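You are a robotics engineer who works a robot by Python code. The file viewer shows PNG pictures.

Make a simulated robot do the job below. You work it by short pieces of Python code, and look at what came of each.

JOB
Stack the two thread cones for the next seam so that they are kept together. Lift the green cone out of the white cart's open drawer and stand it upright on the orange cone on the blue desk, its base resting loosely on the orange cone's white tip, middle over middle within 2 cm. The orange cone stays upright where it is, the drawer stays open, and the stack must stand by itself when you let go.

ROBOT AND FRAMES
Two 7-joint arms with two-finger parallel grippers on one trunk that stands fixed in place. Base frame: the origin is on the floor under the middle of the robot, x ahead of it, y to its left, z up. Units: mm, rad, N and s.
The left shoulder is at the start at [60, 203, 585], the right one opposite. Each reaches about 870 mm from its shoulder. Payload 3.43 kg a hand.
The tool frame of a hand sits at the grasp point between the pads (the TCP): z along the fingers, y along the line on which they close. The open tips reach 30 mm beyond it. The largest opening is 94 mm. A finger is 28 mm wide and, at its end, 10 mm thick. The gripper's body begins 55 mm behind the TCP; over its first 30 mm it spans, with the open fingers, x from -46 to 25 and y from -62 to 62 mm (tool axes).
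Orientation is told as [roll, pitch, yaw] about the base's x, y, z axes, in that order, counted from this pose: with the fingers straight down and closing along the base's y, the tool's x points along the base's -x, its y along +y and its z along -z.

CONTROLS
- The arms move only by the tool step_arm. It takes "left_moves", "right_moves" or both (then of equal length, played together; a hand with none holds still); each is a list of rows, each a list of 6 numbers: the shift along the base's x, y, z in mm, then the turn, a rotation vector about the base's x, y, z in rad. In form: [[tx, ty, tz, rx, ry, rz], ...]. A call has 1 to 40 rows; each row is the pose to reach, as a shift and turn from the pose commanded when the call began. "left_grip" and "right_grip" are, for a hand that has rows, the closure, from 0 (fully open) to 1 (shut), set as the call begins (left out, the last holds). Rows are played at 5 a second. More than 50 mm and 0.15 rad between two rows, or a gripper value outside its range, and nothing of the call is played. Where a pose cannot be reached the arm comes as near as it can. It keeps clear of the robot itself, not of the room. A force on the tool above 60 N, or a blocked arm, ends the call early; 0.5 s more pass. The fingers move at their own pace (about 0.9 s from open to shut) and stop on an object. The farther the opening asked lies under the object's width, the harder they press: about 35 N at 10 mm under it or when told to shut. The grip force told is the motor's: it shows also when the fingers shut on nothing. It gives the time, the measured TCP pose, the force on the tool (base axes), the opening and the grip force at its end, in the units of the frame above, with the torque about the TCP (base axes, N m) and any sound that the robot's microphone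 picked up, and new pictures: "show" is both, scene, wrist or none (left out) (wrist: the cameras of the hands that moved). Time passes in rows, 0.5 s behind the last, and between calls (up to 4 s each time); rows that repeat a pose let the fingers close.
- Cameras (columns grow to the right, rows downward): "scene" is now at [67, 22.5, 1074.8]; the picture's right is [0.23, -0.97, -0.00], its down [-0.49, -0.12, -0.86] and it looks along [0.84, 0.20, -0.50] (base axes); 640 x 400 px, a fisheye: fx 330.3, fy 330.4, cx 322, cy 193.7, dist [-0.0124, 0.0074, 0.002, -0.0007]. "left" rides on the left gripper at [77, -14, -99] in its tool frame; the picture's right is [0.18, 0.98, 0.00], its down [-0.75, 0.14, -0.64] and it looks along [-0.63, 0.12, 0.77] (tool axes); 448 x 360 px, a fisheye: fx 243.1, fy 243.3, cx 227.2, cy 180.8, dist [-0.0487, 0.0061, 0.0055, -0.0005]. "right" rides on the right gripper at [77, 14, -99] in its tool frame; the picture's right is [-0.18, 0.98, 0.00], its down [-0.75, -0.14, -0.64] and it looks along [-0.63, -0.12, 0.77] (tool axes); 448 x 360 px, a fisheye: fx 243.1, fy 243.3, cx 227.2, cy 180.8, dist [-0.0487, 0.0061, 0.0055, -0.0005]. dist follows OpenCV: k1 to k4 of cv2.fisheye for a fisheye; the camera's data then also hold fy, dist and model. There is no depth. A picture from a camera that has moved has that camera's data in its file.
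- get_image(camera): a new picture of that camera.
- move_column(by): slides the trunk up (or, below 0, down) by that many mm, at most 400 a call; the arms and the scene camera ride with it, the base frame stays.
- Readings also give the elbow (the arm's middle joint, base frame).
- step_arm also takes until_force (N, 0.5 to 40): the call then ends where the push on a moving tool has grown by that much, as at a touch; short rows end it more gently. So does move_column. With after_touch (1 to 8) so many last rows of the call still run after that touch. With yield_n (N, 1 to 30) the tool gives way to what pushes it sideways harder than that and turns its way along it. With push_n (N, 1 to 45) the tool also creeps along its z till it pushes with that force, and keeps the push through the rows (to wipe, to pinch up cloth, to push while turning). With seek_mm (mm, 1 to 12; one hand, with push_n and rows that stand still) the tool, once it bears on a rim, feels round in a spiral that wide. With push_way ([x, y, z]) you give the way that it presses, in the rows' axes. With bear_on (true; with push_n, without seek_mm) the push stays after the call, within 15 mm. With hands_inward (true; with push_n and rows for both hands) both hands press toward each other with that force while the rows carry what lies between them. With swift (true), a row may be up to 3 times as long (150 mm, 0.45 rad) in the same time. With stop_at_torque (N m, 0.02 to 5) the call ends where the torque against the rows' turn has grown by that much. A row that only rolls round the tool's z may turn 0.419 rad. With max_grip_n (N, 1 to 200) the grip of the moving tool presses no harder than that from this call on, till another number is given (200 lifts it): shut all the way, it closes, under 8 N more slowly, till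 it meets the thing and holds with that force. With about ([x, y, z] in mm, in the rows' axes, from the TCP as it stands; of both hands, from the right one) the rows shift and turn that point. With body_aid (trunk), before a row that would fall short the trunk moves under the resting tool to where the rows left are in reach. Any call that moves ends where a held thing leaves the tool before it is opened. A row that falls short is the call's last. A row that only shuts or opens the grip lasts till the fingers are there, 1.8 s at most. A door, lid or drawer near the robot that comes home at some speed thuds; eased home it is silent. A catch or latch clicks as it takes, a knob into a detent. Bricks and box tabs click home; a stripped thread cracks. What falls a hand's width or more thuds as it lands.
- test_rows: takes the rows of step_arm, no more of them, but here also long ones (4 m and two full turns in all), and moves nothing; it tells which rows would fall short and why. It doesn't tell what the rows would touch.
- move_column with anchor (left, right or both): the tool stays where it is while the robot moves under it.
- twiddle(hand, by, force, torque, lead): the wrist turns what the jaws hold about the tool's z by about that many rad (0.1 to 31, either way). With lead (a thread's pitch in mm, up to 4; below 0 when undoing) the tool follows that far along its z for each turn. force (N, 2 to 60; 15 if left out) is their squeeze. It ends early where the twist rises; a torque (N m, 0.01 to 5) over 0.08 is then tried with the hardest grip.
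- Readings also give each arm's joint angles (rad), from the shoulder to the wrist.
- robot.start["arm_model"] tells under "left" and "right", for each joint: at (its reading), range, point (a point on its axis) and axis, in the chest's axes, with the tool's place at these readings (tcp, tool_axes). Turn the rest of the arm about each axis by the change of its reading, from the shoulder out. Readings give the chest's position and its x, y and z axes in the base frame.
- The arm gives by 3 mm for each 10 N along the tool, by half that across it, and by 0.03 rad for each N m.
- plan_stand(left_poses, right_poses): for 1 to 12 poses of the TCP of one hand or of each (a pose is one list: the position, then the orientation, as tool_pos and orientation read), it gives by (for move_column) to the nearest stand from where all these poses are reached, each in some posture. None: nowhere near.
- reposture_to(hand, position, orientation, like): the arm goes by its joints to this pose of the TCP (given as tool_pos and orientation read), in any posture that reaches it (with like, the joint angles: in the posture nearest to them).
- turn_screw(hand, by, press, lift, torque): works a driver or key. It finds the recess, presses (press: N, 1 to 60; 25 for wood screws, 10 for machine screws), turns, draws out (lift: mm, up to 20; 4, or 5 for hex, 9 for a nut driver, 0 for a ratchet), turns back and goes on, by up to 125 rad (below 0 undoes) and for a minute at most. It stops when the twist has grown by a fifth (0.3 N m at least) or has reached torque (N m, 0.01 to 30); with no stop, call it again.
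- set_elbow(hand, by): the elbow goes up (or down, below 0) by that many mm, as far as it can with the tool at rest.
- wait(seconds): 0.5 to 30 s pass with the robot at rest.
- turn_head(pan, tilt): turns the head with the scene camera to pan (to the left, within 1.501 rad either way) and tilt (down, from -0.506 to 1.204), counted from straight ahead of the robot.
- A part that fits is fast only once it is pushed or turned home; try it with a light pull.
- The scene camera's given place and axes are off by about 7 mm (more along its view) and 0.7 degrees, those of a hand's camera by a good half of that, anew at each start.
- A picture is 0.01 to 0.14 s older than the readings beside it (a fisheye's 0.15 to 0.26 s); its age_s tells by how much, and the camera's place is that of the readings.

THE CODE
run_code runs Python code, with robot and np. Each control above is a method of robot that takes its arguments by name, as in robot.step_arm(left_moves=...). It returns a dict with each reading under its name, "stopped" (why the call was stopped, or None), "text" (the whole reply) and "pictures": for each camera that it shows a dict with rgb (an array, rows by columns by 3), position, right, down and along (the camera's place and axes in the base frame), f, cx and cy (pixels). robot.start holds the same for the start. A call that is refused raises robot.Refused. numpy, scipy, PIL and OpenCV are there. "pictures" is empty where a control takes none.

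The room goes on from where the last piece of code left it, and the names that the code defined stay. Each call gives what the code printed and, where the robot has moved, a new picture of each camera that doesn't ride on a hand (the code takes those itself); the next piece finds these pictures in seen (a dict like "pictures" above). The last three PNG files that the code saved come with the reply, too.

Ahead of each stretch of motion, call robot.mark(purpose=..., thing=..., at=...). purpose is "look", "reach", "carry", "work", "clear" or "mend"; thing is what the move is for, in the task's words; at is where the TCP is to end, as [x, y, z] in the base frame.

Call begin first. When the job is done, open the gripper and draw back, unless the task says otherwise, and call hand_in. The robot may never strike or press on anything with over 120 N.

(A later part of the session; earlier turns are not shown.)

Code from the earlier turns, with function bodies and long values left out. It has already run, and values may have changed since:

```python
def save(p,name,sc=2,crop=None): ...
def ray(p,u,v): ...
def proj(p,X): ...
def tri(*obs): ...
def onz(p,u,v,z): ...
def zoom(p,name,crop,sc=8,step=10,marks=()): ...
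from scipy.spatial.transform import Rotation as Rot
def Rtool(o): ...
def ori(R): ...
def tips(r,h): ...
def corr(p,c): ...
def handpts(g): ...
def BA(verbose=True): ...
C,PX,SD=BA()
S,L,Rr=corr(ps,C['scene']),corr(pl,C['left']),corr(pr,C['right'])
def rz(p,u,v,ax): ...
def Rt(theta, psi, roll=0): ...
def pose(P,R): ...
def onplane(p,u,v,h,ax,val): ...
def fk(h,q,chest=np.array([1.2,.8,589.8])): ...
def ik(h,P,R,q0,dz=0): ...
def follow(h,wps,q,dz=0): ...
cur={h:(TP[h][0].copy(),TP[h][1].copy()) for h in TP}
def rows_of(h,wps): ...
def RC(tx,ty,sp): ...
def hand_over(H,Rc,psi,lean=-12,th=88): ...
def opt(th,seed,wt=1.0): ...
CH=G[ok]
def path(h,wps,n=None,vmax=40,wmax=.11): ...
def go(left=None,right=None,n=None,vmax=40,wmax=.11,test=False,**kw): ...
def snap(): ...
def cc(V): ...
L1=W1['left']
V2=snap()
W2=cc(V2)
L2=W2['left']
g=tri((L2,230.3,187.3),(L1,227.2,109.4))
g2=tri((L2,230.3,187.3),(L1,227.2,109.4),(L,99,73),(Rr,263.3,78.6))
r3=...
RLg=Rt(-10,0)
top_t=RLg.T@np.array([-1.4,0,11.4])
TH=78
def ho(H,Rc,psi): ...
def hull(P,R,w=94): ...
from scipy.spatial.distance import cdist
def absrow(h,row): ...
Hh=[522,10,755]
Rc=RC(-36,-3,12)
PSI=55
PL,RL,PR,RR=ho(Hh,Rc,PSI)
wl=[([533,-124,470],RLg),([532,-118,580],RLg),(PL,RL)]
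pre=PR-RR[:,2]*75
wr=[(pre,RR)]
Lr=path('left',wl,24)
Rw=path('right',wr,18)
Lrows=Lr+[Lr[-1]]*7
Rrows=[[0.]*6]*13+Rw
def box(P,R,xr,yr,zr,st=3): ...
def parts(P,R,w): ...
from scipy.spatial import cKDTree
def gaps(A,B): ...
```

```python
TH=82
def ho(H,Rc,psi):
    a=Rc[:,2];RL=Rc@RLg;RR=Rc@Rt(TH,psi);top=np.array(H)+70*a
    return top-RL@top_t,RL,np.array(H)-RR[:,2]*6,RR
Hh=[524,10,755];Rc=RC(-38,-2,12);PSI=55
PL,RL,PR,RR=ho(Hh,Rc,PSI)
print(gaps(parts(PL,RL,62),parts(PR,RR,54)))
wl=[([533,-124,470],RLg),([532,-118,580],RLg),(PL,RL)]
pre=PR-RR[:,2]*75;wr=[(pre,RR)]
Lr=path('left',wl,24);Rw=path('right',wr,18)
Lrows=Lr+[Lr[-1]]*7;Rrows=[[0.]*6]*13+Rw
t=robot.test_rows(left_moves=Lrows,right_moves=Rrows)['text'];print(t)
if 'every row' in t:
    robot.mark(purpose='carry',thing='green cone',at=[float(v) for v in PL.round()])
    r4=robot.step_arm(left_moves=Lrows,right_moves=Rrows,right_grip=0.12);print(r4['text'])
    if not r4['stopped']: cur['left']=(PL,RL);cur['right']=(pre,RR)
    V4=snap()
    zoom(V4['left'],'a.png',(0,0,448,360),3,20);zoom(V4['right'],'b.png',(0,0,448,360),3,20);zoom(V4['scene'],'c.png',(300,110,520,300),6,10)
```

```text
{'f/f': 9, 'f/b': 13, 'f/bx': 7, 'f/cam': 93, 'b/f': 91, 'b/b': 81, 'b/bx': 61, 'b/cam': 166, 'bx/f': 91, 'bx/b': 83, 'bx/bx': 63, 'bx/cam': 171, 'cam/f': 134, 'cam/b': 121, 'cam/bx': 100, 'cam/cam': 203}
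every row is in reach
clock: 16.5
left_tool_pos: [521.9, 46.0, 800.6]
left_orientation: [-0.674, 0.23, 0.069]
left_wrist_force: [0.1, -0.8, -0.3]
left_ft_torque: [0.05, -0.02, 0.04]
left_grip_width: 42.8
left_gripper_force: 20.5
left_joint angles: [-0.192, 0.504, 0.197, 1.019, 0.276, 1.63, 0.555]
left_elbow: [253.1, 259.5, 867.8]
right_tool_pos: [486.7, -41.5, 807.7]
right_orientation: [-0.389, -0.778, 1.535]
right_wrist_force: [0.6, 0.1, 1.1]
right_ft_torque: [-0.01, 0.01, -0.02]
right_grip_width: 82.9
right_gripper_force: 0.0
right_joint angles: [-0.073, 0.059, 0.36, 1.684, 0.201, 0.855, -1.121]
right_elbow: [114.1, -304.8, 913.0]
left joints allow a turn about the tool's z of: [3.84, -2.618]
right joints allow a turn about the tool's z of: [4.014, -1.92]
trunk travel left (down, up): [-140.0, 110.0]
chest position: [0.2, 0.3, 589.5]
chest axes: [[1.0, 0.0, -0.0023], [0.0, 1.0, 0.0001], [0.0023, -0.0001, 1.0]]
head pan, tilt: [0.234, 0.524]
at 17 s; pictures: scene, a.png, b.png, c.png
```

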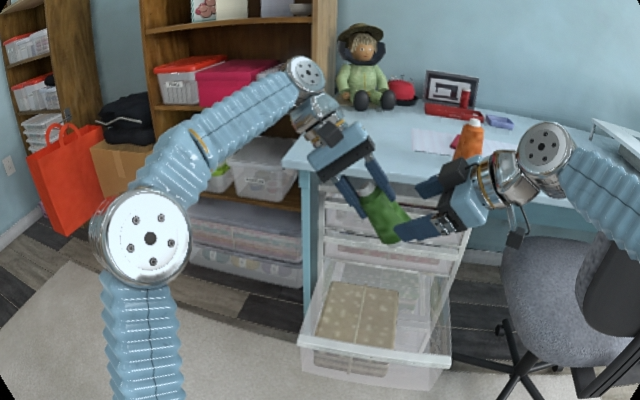

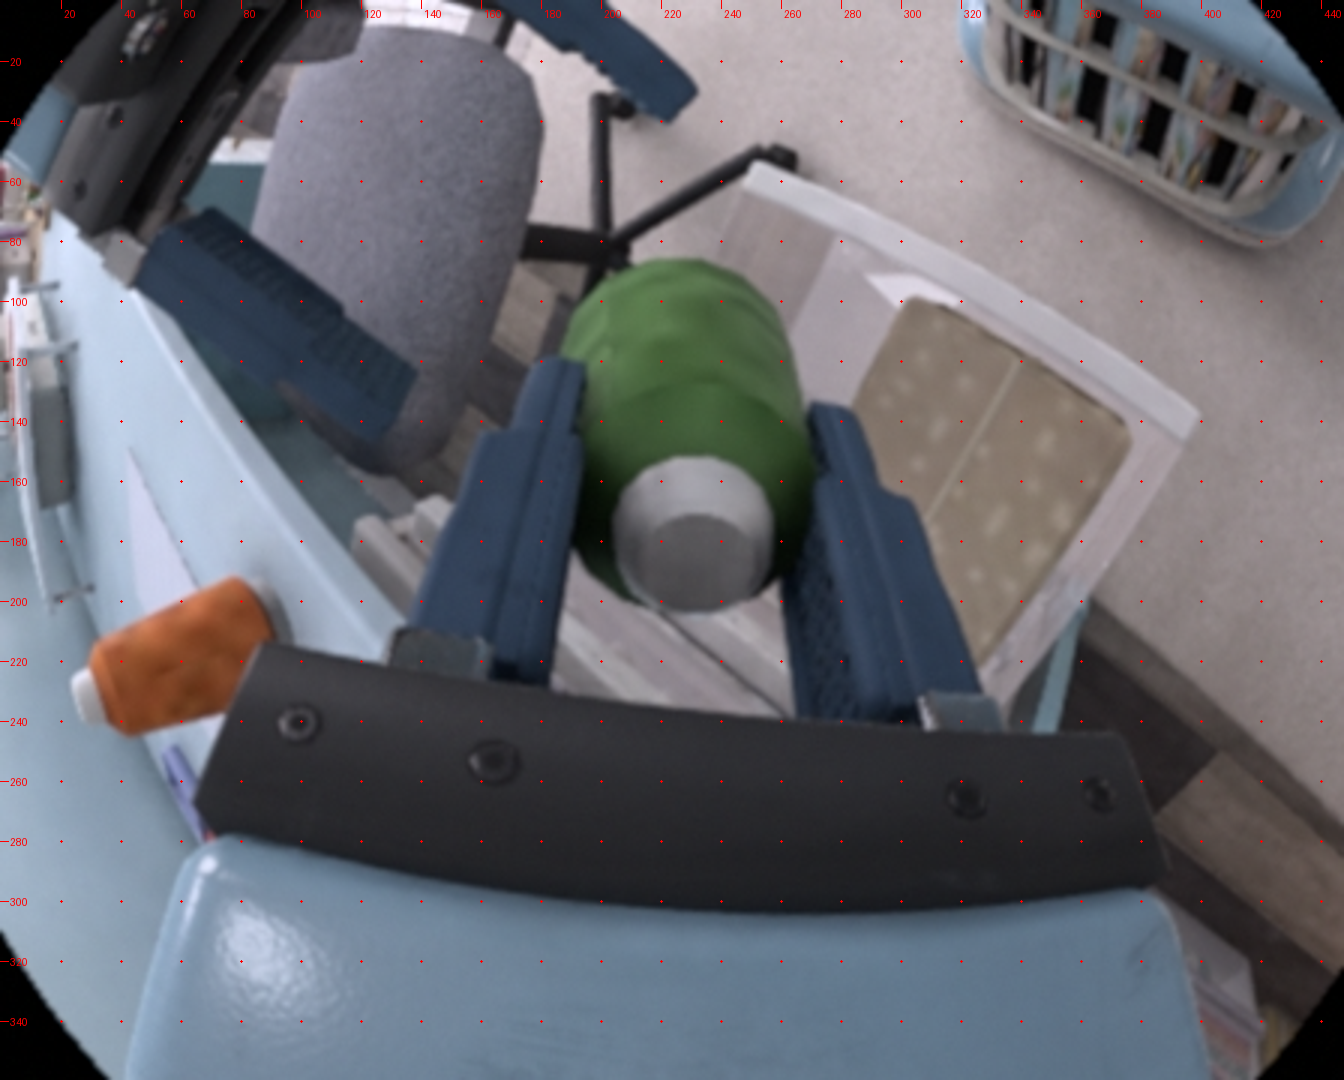

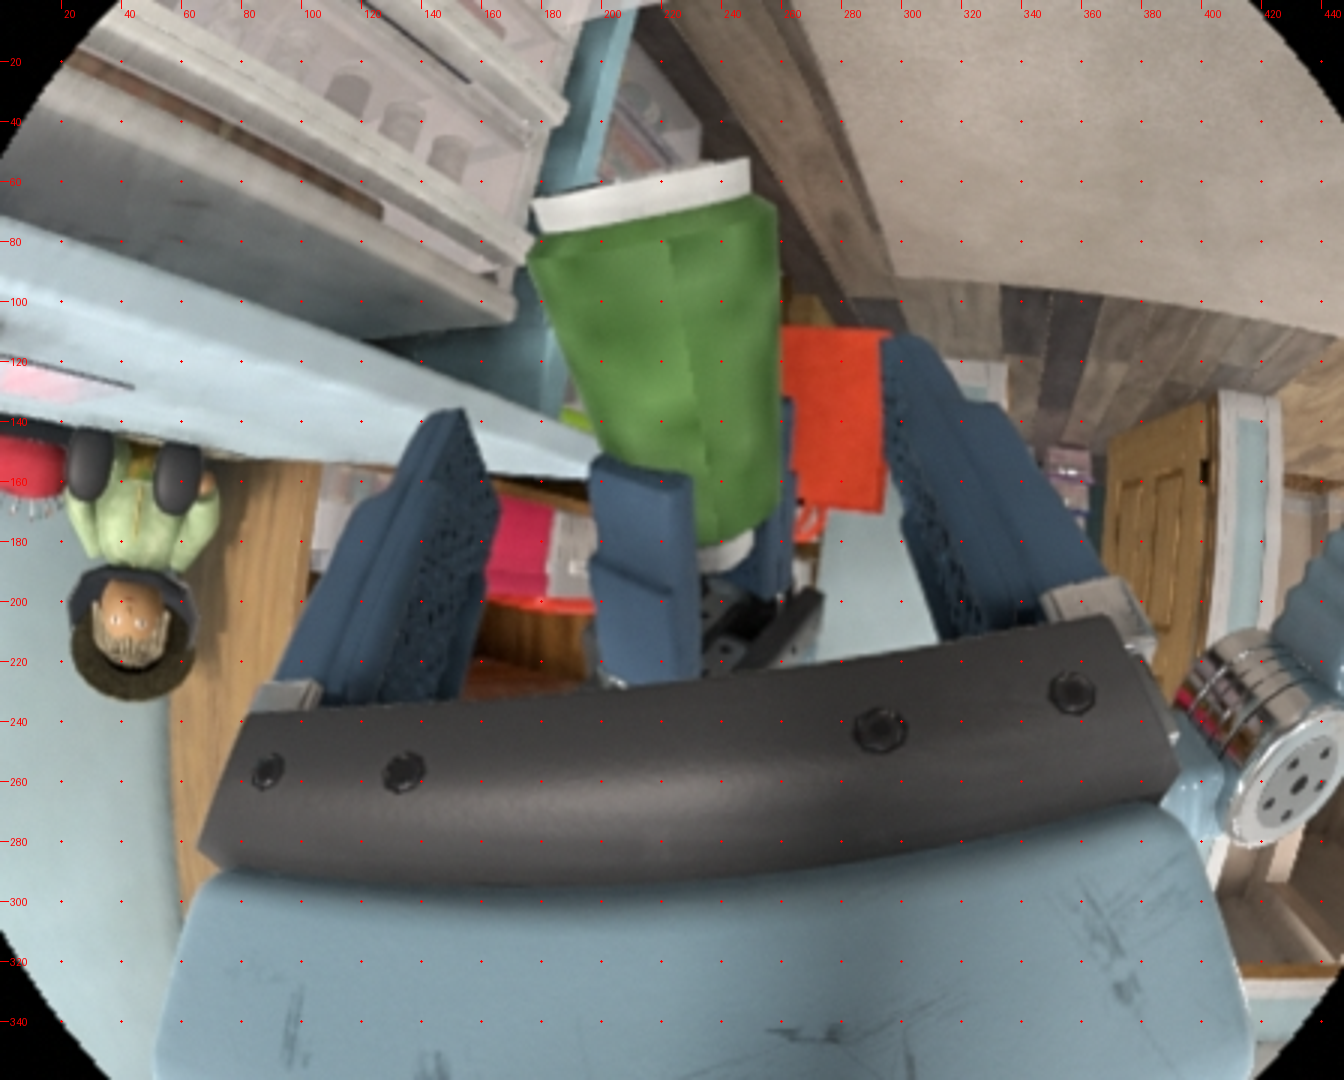

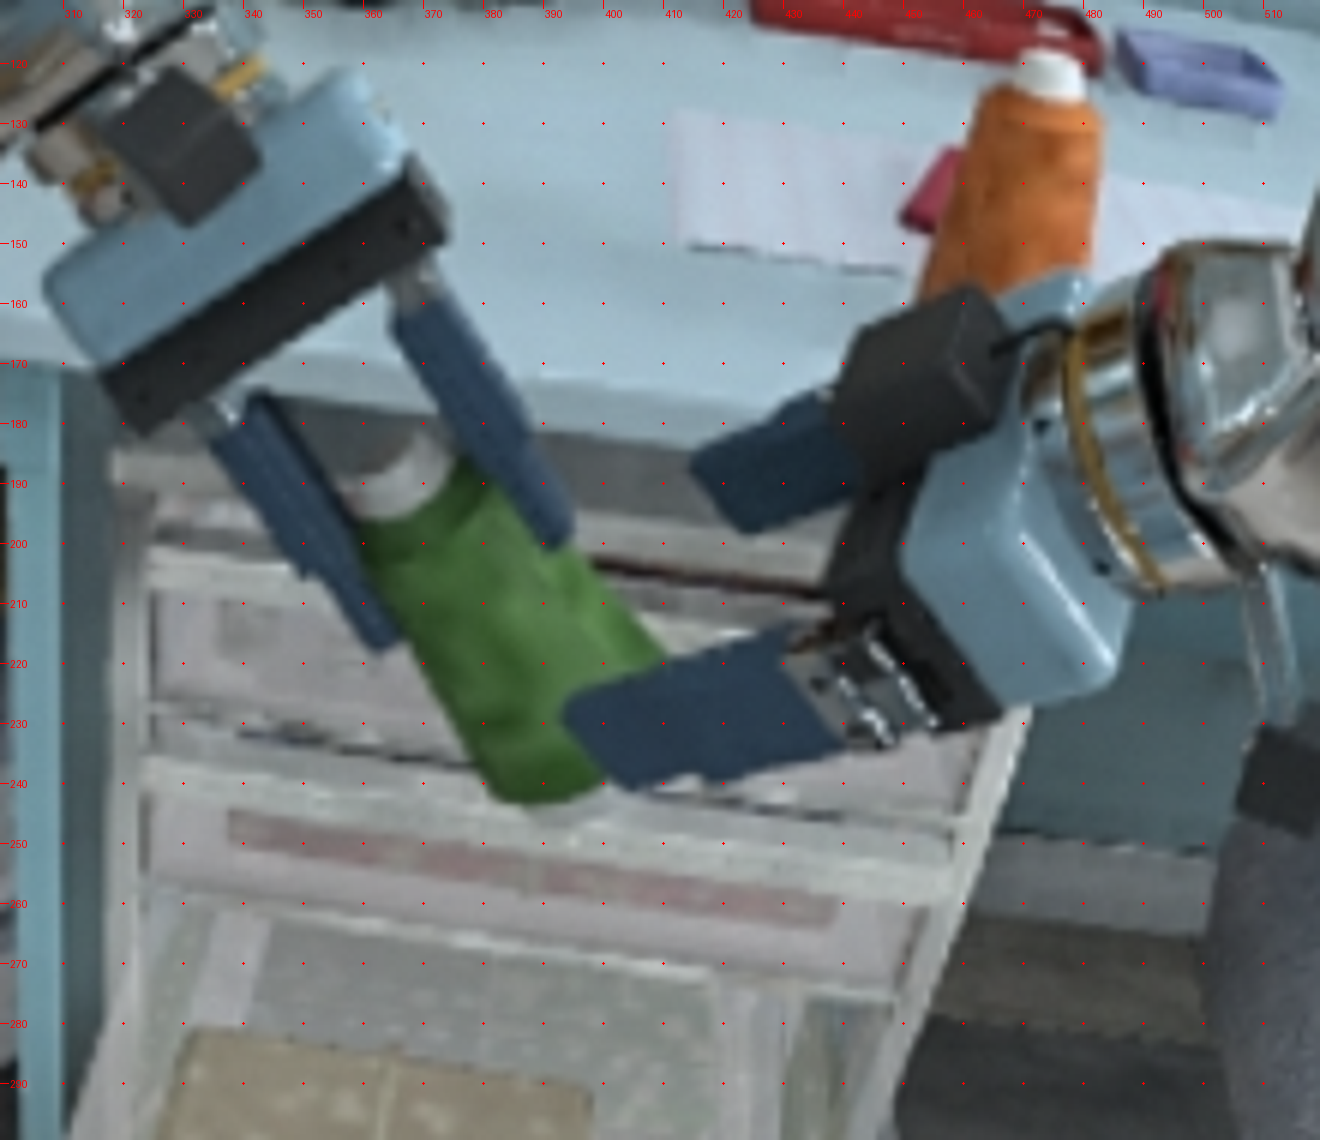

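```python
W4=cc(V4)
def tp(r,h): return np.array(r[h+'_tool_pos']),Rtool(r[h+'_orientation'])
PLm,RLm=tp(r4,'left');PRm,RRm=tp(r4,'right')
print(PLm-PL,Rot.from_matrix(RLm@RL.T).as_rotvec(),PRm-pre,Rot.from_matrix(RRm@RR.T).as_rotvec())
prof=np.array([(27,0),(26,8),(31.5,14),(22,102),(13.5,107),(12,116),(9.5,120.)])
def rings(base,a,prof=prof,n=24):
    e1=np.cross(a,[1,0,0]);e1/=np.linalg.norm(e1);e2=np.cross(a,e1)
    return [base+h*a+r*(np.cos(t)*e1+np.sin(t)*e2) for r,h in prof for t in np.arange(n)*2*np.pi/n]
a=RLm@RLg.T@[0,0,1];base=PLm+RLm@top_t-120*a
print('in right tool: H',RRm.T@(base+50*a-PRm),'a',RRm.T@a)
zoom(W4['right'],'a.png',(165,40,285,200),7,10,marks=rings(base,a))
zoom(W4['left'],'b.png',(170,75,290,215),7,10,marks=rings(base,a))
zoom(W4['left'],'c.png',(10,180,110,260),10,10,marks=rings(PX['otip']-[0,0,120],np.array([0,0,1.])))
```

```text
[-1.57341766 -0.31486702 -0.40948972] [ 0.00237895 -0.00353101  0.00141148] [-4.78826314  0.09532517 -0.60956187] [-0.00114968  0.00056321 -0.0019706 ]
in right tool: H [-0.09742296 -3.17678298 82.1120899 ] a [-0.98950118  0.00344384 -0.14448377]
at 17 s; pictures: a.png, b.png, c.png
```

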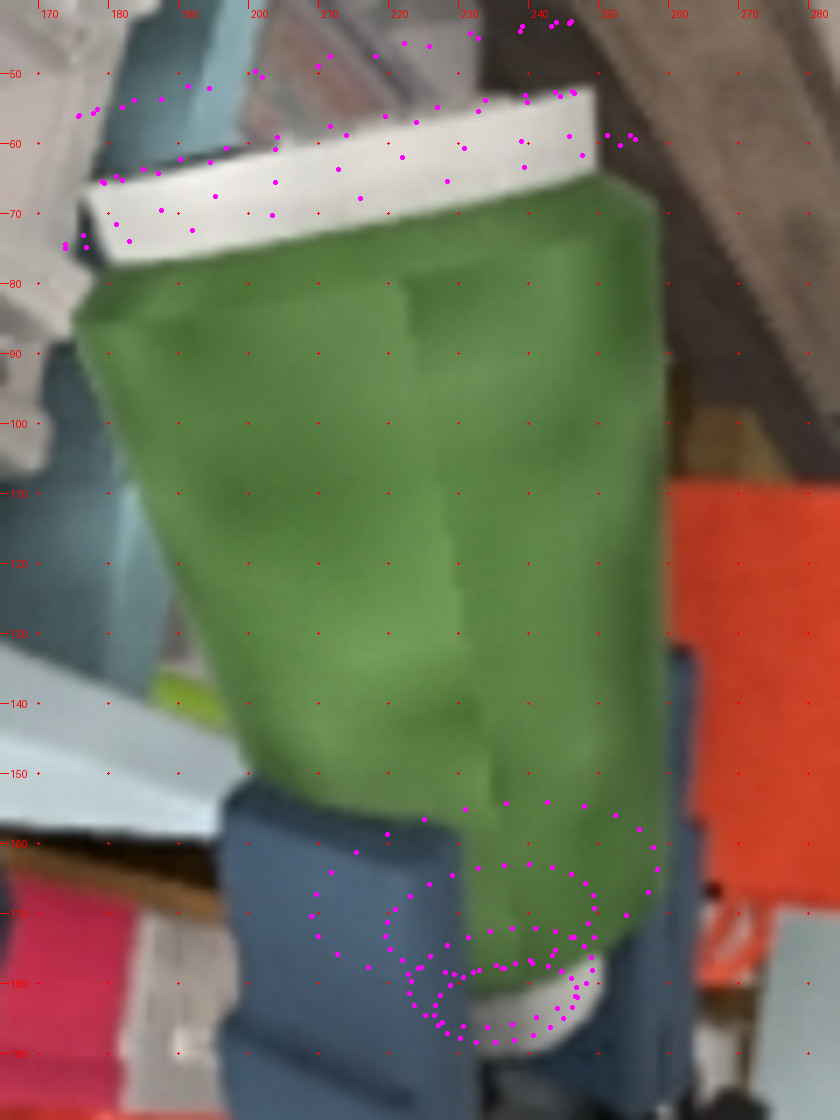

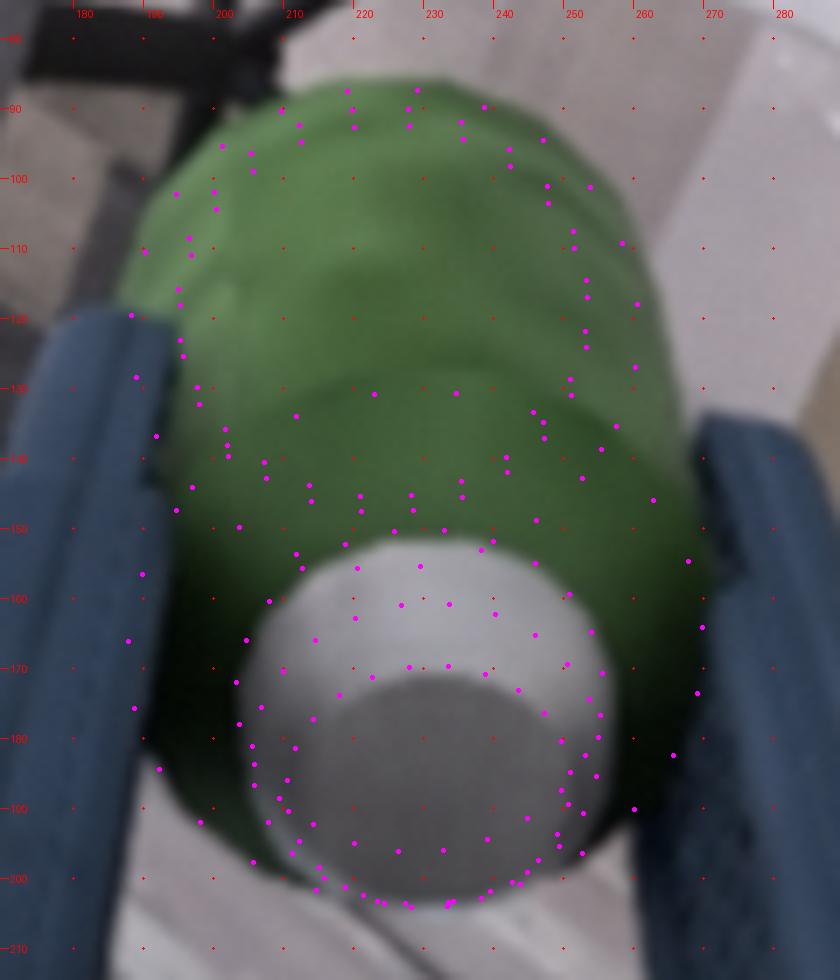

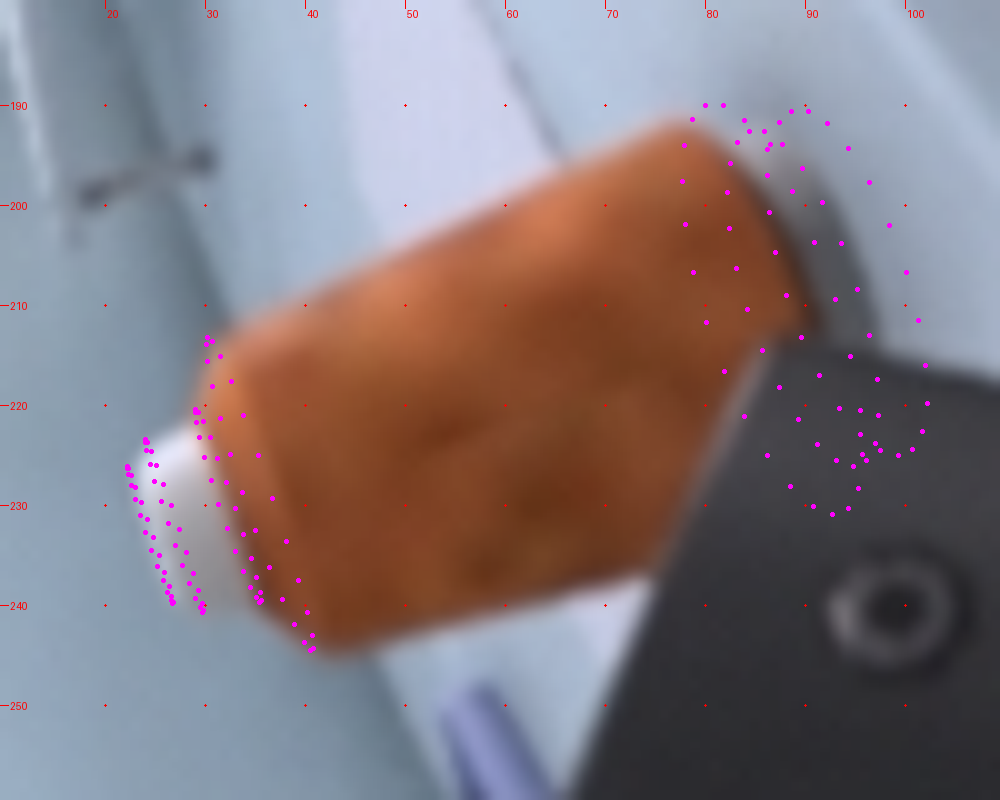

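```python
def rh(p,u,v,base,a):
    o,d=ray(p,u,v);n=np.cross(d,a);n/=np.linalg.norm(n)
    t=np.linalg.lstsq(np.array([d,-a,n]).T,base-o,rcond=None)[0]
    return round(float(-t[2]),1),round(float(t[1]),1)
for uv in [(177,66),(249.3,52),(180.3,77.3),(249.8,64),(175,85.3),(258.3,68.7),(200.5,149),(259.5,135),(259.5,168),(250.5,176.5),(250.5,182),(242,189)]: print(uv,rh(W4['right'],*uv,base,a))
print('orange',tri((W4['left'],24.7,233),(S,474.5,119.8),(L,5,286)),tri((W4['left'],24.7,233),(W4['scene'],474.5,119.8)))
for uv in [(78,191),(31.5,212.5),(41.5,245.5),(28.5,222),(35.5,240.5),(23.5,224),(29,240.5),(24.7,233)]: print(uv,rh(W4['left'],*uv,PX['otip']-[0,0,120],np.array([0,0,1.])))
```

```text
(177, 66) (27.5, 7.9)
(249.3, 52) (-27.9, 7.7)
(180.3, 77.3) (27.0, 17.3)
(249.8, 64) (-26.8, 17.3)
(175, 85.3) (32.3, 22.3)
(258.3, 68.7) (-32.5, 21.7)
(200.5, 149) (24.6, 79.4)
(259.5, 135) (-26.0, 76.6)
(259.5, 168) (-22.3, 107.8)
(250.5, 176.5) (-13.3, 115.8)
(250.5, 182) (-12.6, 121.6)
(242, 189) (-3.8, 127.9)
orange (array([ 724.7, -147.6,  884.6]), [0.2, 0.3, 0.2]) (array([ 724.7, -147.5,  884.6]), [0.2, 0.2])
(78, 191) (31.1, 18.2)
(31.5, 212.5) (22.4, 99.9)
(41.5, 245.5) (-23.5, 101.4)
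(28.5, 222) (11.8, 108.6)
(35.5, 240.5) (-14.4, 107.5)
(23.5, 224) (11.5, 117.1)
(29, 240.5) (-11.3, 117.1)
(24.7, 233) (-0.1, 119.7)
at 17 s; pictures: none, as the robot has not moved
```

```python
prof=np.array([(27.7,0),(26.9,9.5),(32.4,14.2),(22.8,93),(13.3,100),(11.5,109),(9,112.)])
dt=RRm.T@(base+52*a-PRm)-np.array([0,0,6]);print(dt)
PR2=pre+RR@dt
robot.mark(purpose='reach',thing='green cone',at=[float(v) for v in PR2.round()])
r5=go(right=[(PR2,RR)],n=7)
V5=snap();W5=cc(V5)
PLm,RLm=tp(r5,'left');PRm,RRm=tp(r5,'right')
a=RLm@RLg.T@[0,0,1];base=PLm+RLm@top_t-112.2*a
print('in right tool: H',RRm.T@(base+44*a-PRm),'a',RRm.T@a)
zoom(W5['left'],'a.png',(0,0,448,360),3,20);zoom(W5['right'],'b.png',(0,0,448,360),3,20,marks=rings(base,a,prof));zoom(V5['scene'],'c.png',(300,110,520,300),6,10)
```

```text
[-2.07642532 -3.1698953  75.82312236]
clock: 18.3
left_tool_pos: [521.9, 46.1, 800.6]
left_orientation: [-0.674, 0.23, 0.069]
left_wrist_force: [0.1, -0.6, 0.0]
left_ft_torque: [0.04, 0.01, 0.03]
left_grip_width: 42.8
left_gripper_force: 20.6
left_joint angles: [-0.192, 0.503, 0.197, 1.019, 0.276, 1.63, 0.555]
left_elbow: [253.1, 259.5, 867.8]
right_tool_pos: [521.4, 6.8, 759.1]
right_orientation: [-0.388, -0.776, 1.538]
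right_wrist_force: [0.9, -0.1, -0.6]
right_ft_torque: [0.0, 0.03, -0.02]
right_grip_width: 82.9
right_gripper_force: 0.1
right_joint angles: [-0.134, 0.218, 0.368, 1.691, 0.112, 0.688, -1.051]
right_elbow: [163.6, -290.2, 903.7]
right joints allow a turn about the tool's z of: [4.189, -2.793]
trunk travel left (down, up): [-140.0, 110.0]
chest position: [0.3, 0.4, 589.5]
chest axes: [[1.0, 0.0, -0.0026], [0.0, 1.0, 0.0], [0.0026, 0.0, 1.0]]
head pan, tilt: [0.234, 0.524]
in right tool: H [-0.80062899  1.01958005  5.23586026] a [-0.98935662  0.0011855  -0.14550626]
at 18 s; pictures: scene, a.png, b.png, c.png
```

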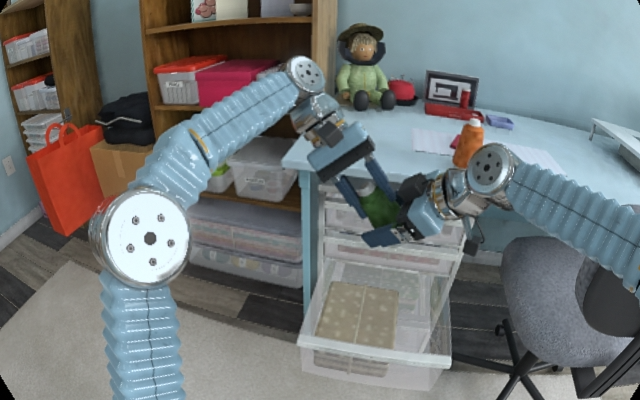

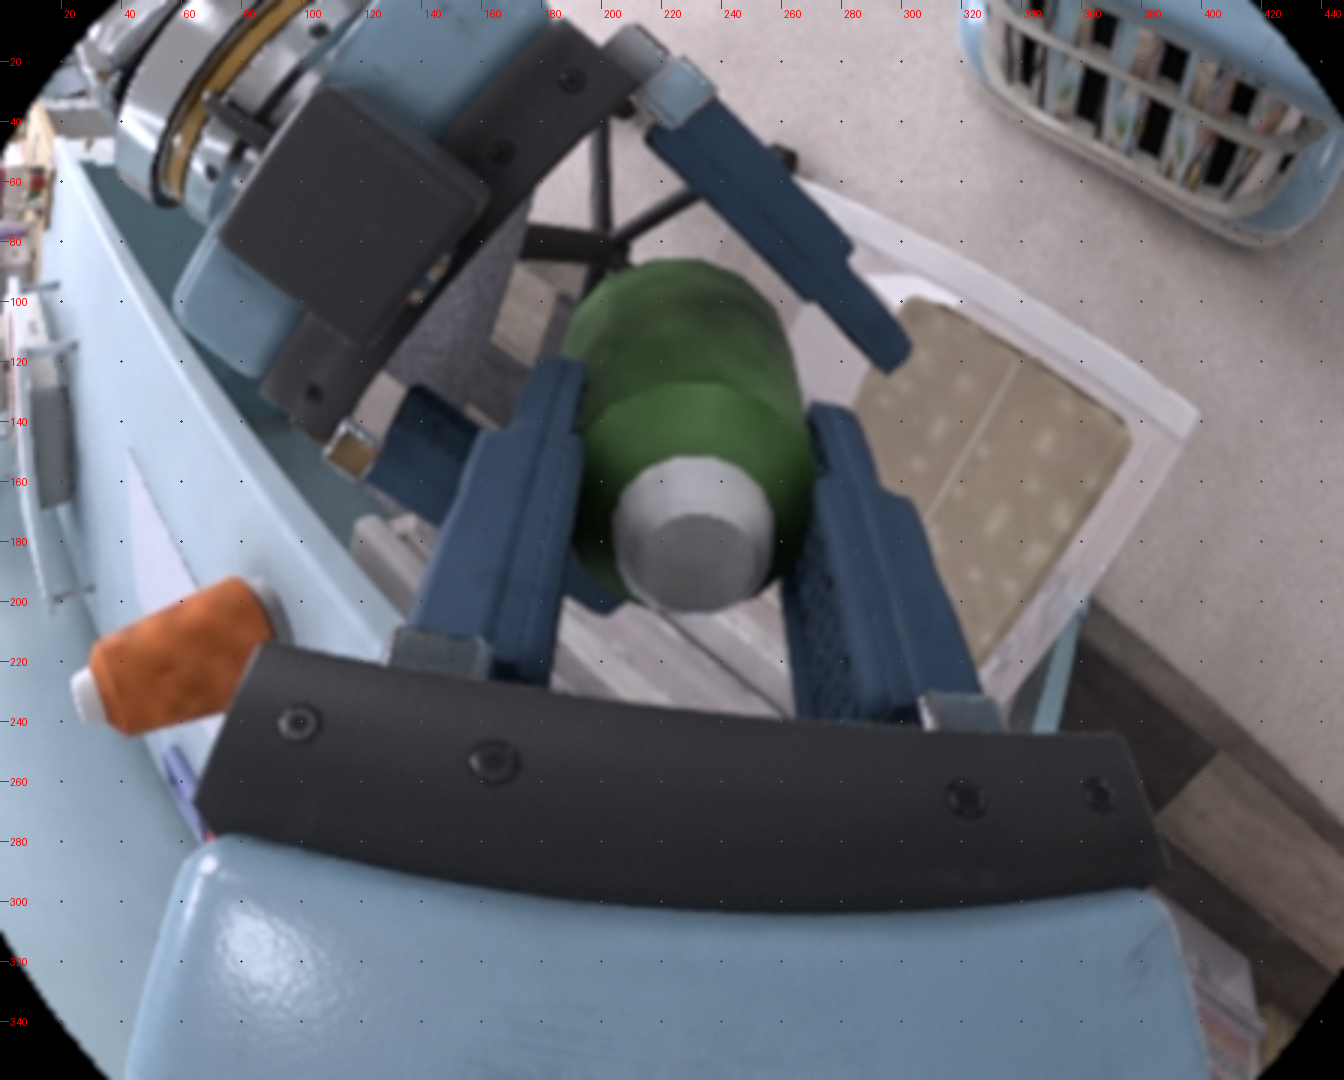

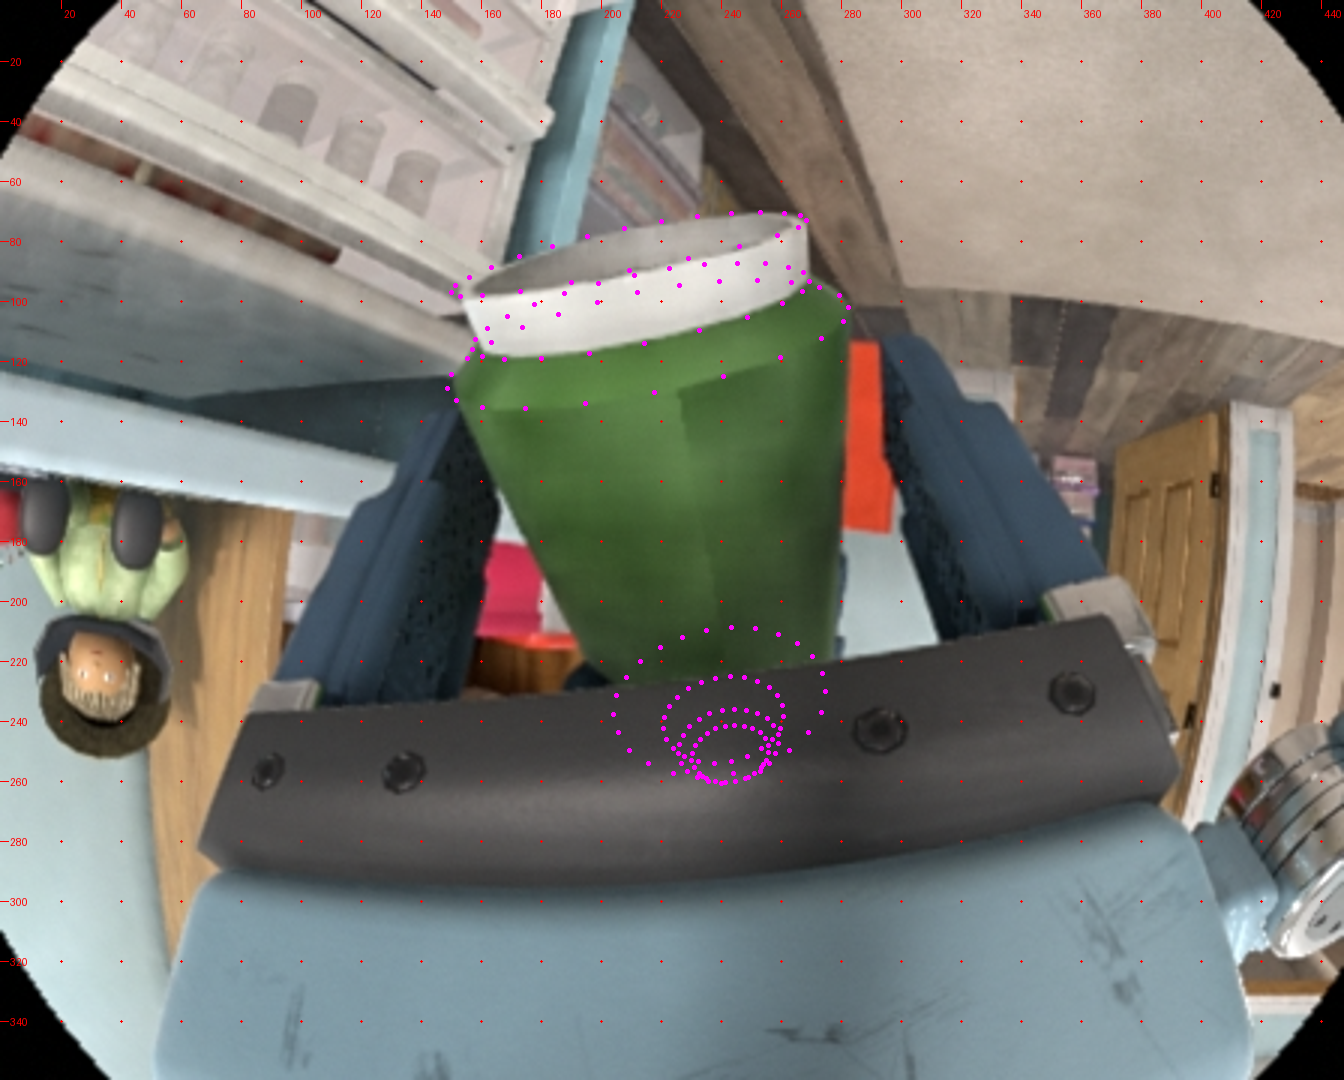

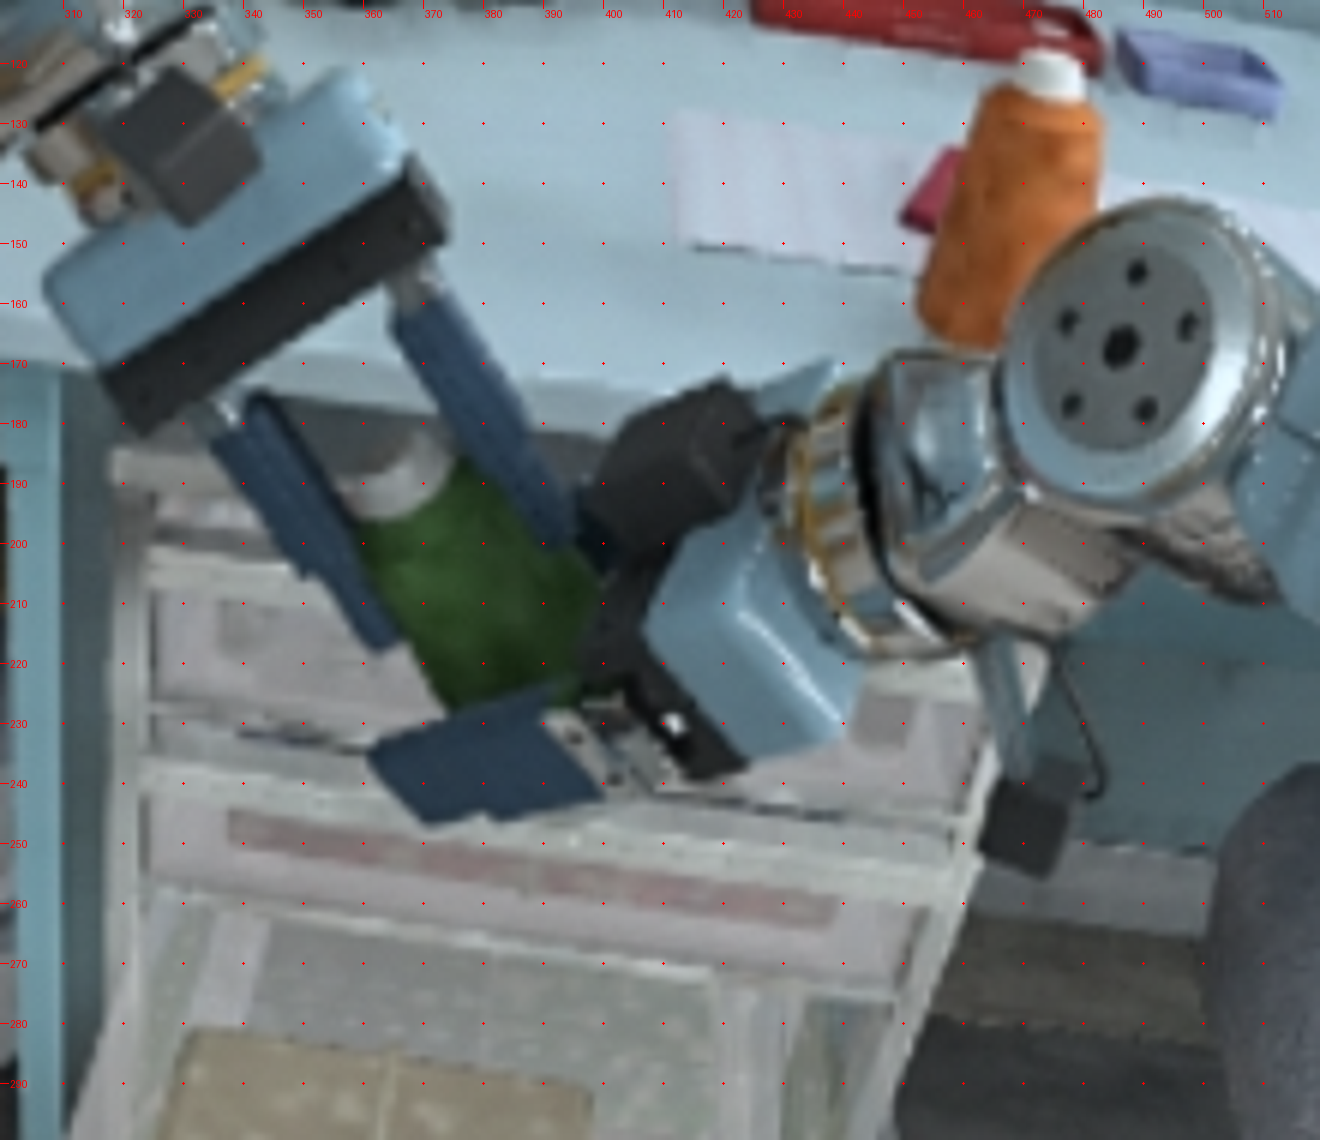

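```python
PR3=PR2+RR@np.array([0,1.3,0])
robot.mark(purpose='reach',thing='green cone',at=[float(v) for v in PR3.round()])
row=rows_of('right',[(PR3,RR)])
r6=robot.step_arm(right_moves=row*4,right_grip=1,max_grip_n=25);print(r6['text']);cur['right']=(PR3,RR)
V6=snap();W6=cc(V6)
zoom(W6['left'],'a.png',(0,0,448,360),3,20);zoom(W6['right'],'b.png',(110,50,330,240),6,10)
```

```text
clock: 19.9
left_tool_pos: [521.7, 46.1, 801.0]
left_orientation: [-0.676, 0.23, 0.066]
left_wrist_force: [-0.1, -0.1, 0.2]
left_mean force: [0.02, -0.45, -0.52]
left_ft_torque: [-0.03, 0.02, -0.01]
left_grip_width: 42.8
left_gripper_force: 21.1
left_joint angles: [-0.19, 0.503, 0.197, 1.021, 0.278, 1.628, 0.553]
left_elbow: [253.1, 259.5, 867.8]
right_tool_pos: [521.0, 7.2, 759.2]
right_orientation: [-0.389, -0.778, 1.536]
right_wrist_force: [0.5, 0.2, -0.3]
right_mean force: [0.38, 0.17, -0.13]
right_ft_torque: [-0.01, -0.02, 0.02]
right_grip_width: 55.4
right_gripper_force: 20.6
right_joint angles: [-0.134, 0.216, 0.37, 1.695, 0.112, 0.686, -1.049]
right_elbow: [166.0, -289.6, 901.6]
right joints allow a turn about the tool's z of: [4.189, -2.793]
trunk travel left (down, up): [-140.0, 110.0]
chest position: [0.3, 0.4, 589.5]
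chest axes: [[1.0, 0.0, -0.0025], [0.0, 1.0, 0.0], [0.0025, 0.0, 1.0]]
head pan, tilt: [0.234, 0.524]
at 20 s; pictures: scene, a.png, b.png
```

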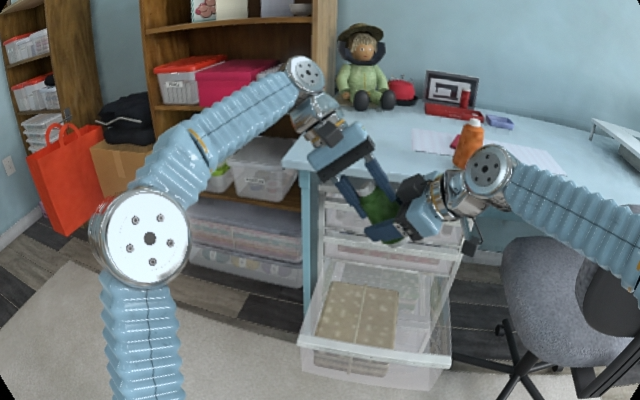

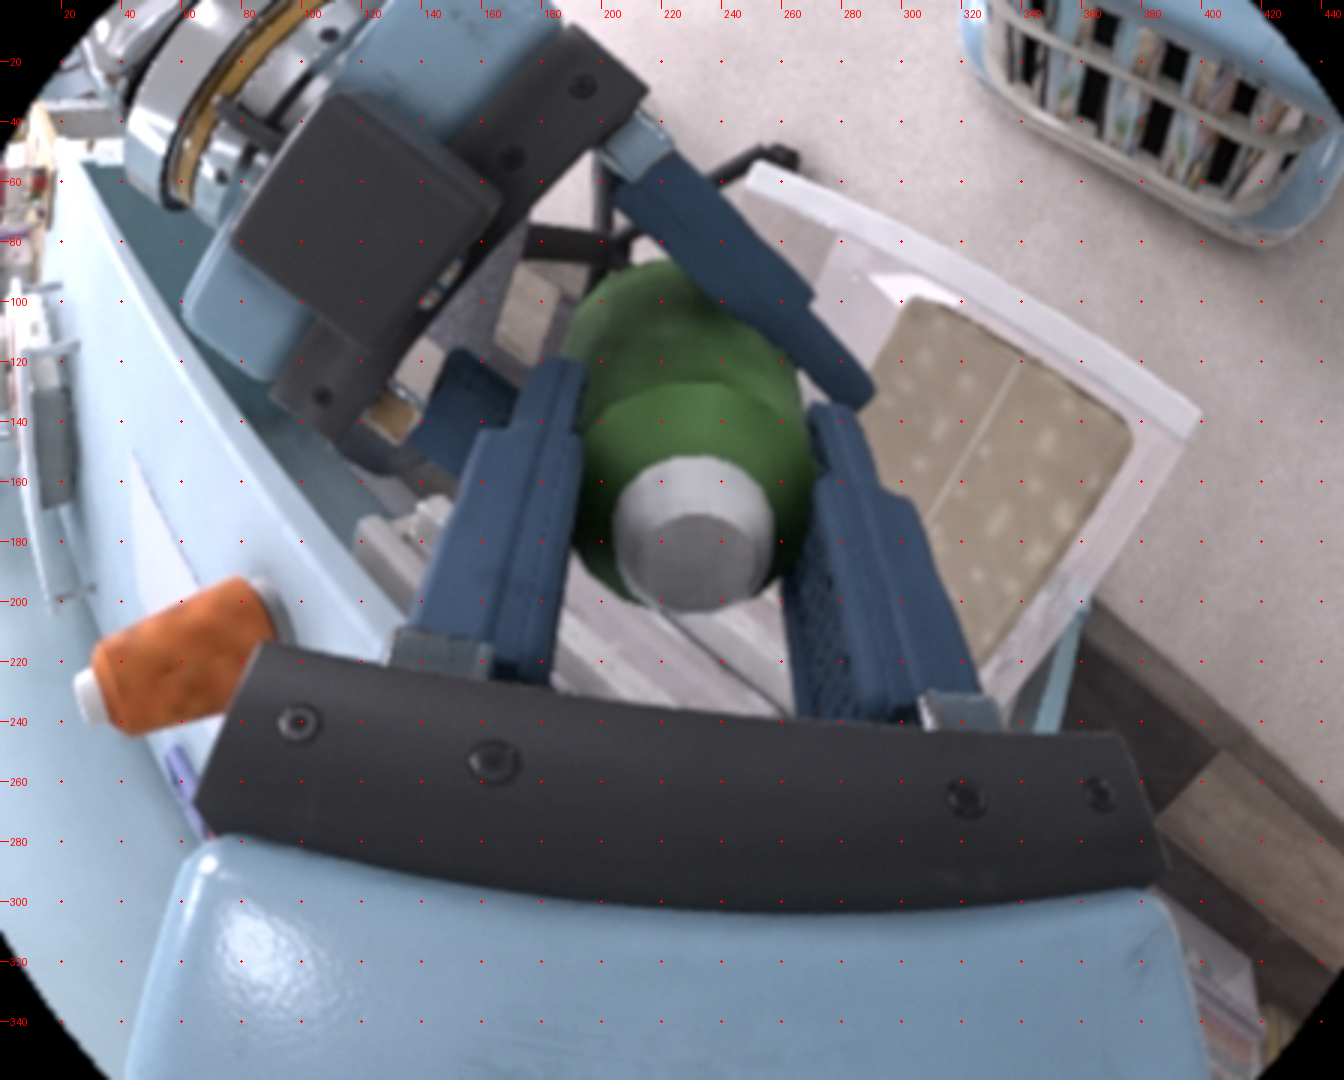

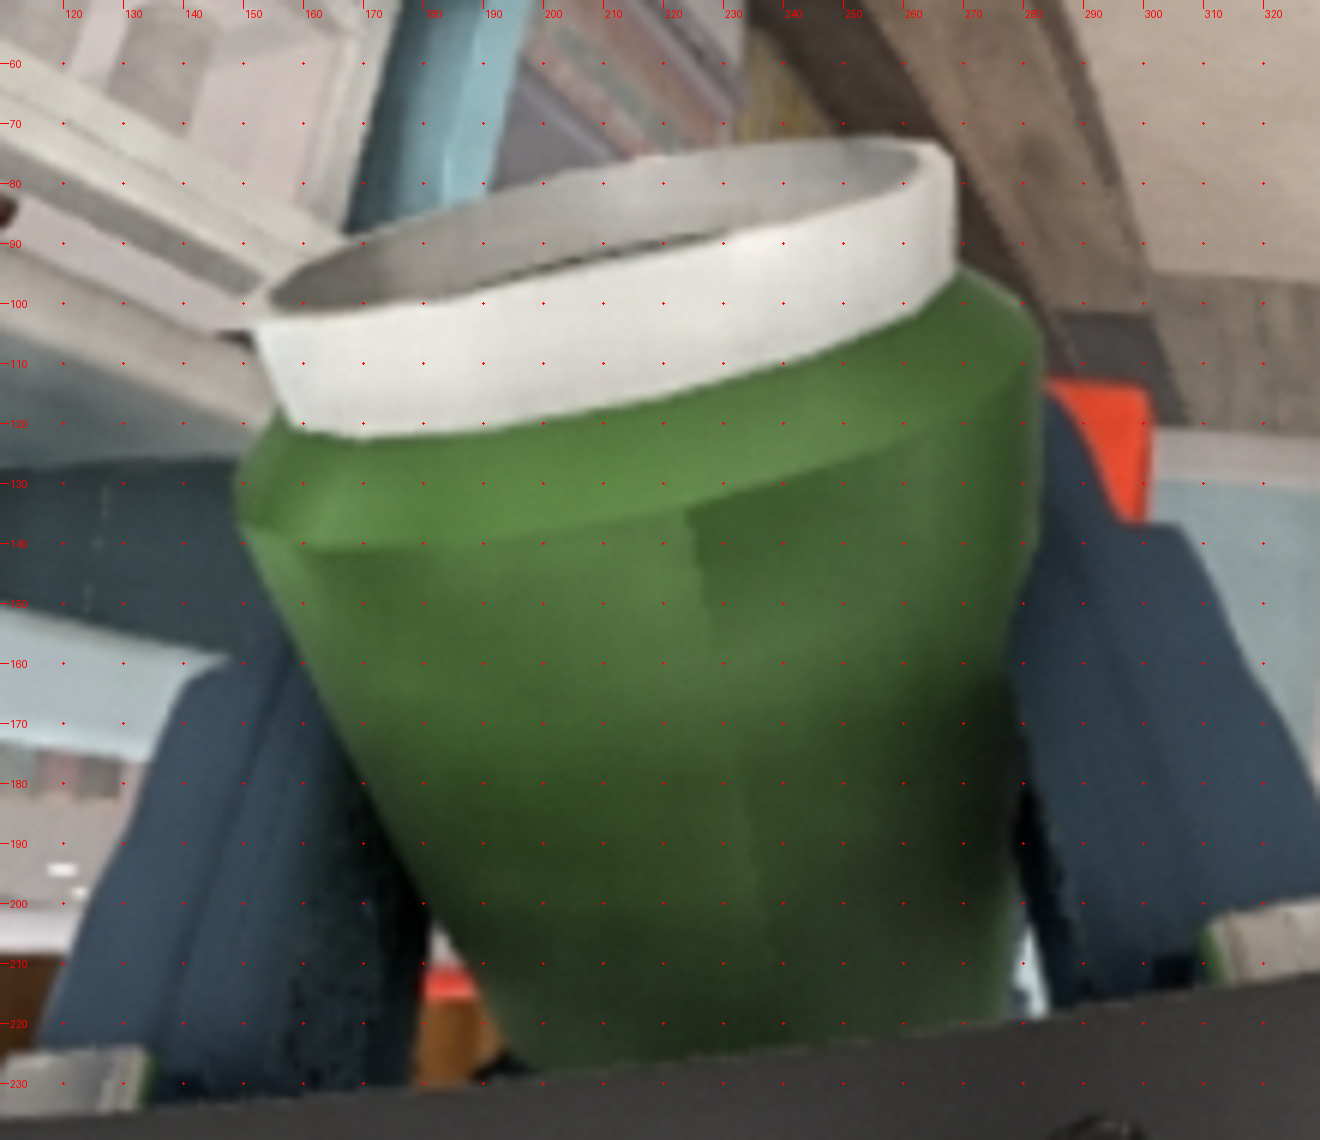

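```python
PLm,RLm=tp(r6,'left');PRm,RRm=tp(r6,'right')
a=RLm@RLg.T@[0,0,1];base=PLm+RLm@top_t-112.2*a
b_t=RRm.T@(base-PRm);a_t=RRm.T@a;print(b_t,a_t)
for uv in [(151.3,103.5),(268.5,76),(157,119.5),(269,94),(148.7,133),(283,106),(170,177),(194,225),(277.5,215)]: print(uv,rh(W6['right'],*uv,base,a))
def camat(p,T0,T1):
    q=dict(p);D=T1[1]@T0[1].T;q['position']=T1[0]+D@(p['position']-T0[0])
    for k in('right','down','along'):q[k]=D@p[k]
    return q
O=np.array([724.7,-147.5,884.6])
for Pp,Rp in [([490,150,850],RL),([480,160,850],RC(-28,-12,-8)@RLg),([470,170,850],RC(-20,-15,-10)@RLg),([450,180,850],Rt(0,-15))]:
    c=camat(W6['left'],(PLm,RLm),(np.array(Pp,float),Rp));print(Pp,[proj(c,O+[0,0,z]).round() for z in(-112,0,112)],c['position'].round())
RP=Rt(81.6,25);print(RP@a_t)
Ppl=O+[0,0,18]-RP@b_t;print(Ppl)
wr=[([585,-85,885],Rot.from_rotvec(.72*Rot.from_matrix(RP@RR.T).as_rotvec()).as_matrix()@RR),([650,-130,945],RP),(Ppl,RP)]
Rw=path('right',wr,24)
for row in Rw[::2]+Rw[-1:]:
    P_,R_=absrow('right',np.array(row));B=np.vstack(list(parts(P_,R_,56).values()));cn=np.array(rings(P_+R_@b_t,R_@a_t,prof))
    oc=np.array(rings(O-[0,0,112],np.array([0,0,1.]),np.array([(np.interp(h,prof[:,1],prof[:,0]),h) for h in range(0,113,4)])))
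    al=np.vstack([B,cn]);dd=np.hypot(np.maximum(0,650-al[:,0]),np.maximum(0,al[:,2]-772)).min()
    print(P_.round(),'desk',dd.round(),'orange-hand',cdist(B[::3],oc).min().round(),'orange-cone',cdist(cn,oc).min().round())
follow('right',wr,np.array(r6['right_joint angles']));print(np.linalg.norm(np.diff(Rw,axis=0)[:,3:],axis=1).max())
```

```text
[42.84980985  0.57803615 10.96743792] [-0.98989146  0.00236398 -0.14180732]
(151.3, 103.5) (28.3, 2.6)
(268.5, 76) (-26.4, 1.3)
(157, 119.5) (27.8, 10.6)
(269, 94) (-25.5, 9.7)
(148.7, 133) (33.1, 15.0)
(283, 106) (-31.2, 15.6)
(170, 177) (30.0, 40.1)
(194, 225) (26.3, 74.4)
(277.5, 215) (-23.7, 80.5)
[490, 150, 850] [array([ 88., 179.]), array([ 37., 194.]), array([-16., 211.])] [432. 193. 950.]
[480, 160, 850] [array([108., 202.]), array([ 71., 240.]), array([ 35., 281.])] [399. 199. 934.]
[470, 170, 850] [array([ 94., 211.]), array([ 64., 255.]), array([ 37., 301.])] [384. 198. 933.]
[450, 180, 850] [array([ 72., 271.]), array([ 57., 320.]), array([ 44., 374.])] [372. 184. 945.]
[0.00291644 0.00396832 0.99998787]
[ 720.78419731 -149.96376111  946.5922879 ]
[524.   7. 761.] desk 79.0 orange-hand 166.0 orange-cone 186.0
[524.   2. 768.] desk 78.0 orange-hand 165.0 orange-cone 182.0
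[527.  -7. 781.] desk 76.0 orange-hand 164.0 orange-cone 173.0
[533. -21. 799.] desk 71.0 orange-hand 151.0 orange-cone 159.0
[544. -38. 822.] desk 68.0 orange-hand 134.0 orange-cone 142.0
[560. -58. 849.] desk 69.0 orange-hand 114.0 orange-cone 122.0
[580. -79. 877.] desk 72.0 orange-hand 89.0 orange-cone 100.0
[ 604. -102.  912.] desk 95.0 orange-hand 67.0 orange-cone 73.0
[ 639. -125.  942.] desk 120.0 orange-hand 54.0 orange-cone 49.0
[ 672. -138.  946.] desk 100.0 orange-hand 44.0 orange-cone 22.0
[ 701. -146.  946.] desk 88.0 orange-hand 45.0 orange-cone 18.0
[ 718. -150.  947.] desk 84.0 orange-hand 50.0 orange-cone 24.0
[ 721. -150.  947.] desk 84.0 orange-hand 50.0 orange-cone 26.0
right [585, -85, 885] [-0.06  0.09  0.3   1.62  0.29  0.36 -0.81] err 0.0 elbow [ 125. -304.  909.] wrist [ 423. -197.  943.]
right [650, -130, 945] [-0.17  0.21  0.15  1.34  0.13  0.31 -0.5 ] err 0.0 elbow [ 165. -292.  902.] wrist [ 466. -216.  975.]
right [ 720.78419731 -149.96376111  946.5922879 ] [-0.11  0.45  0.18  0.98  0.16  0.45 -0.57] err 0.0 elbow [ 239. -278.  871.] wrist [ 537. -236.  977.]
0.09111821670253324
at 20 s; pictures: none, as the robot has not moved
```

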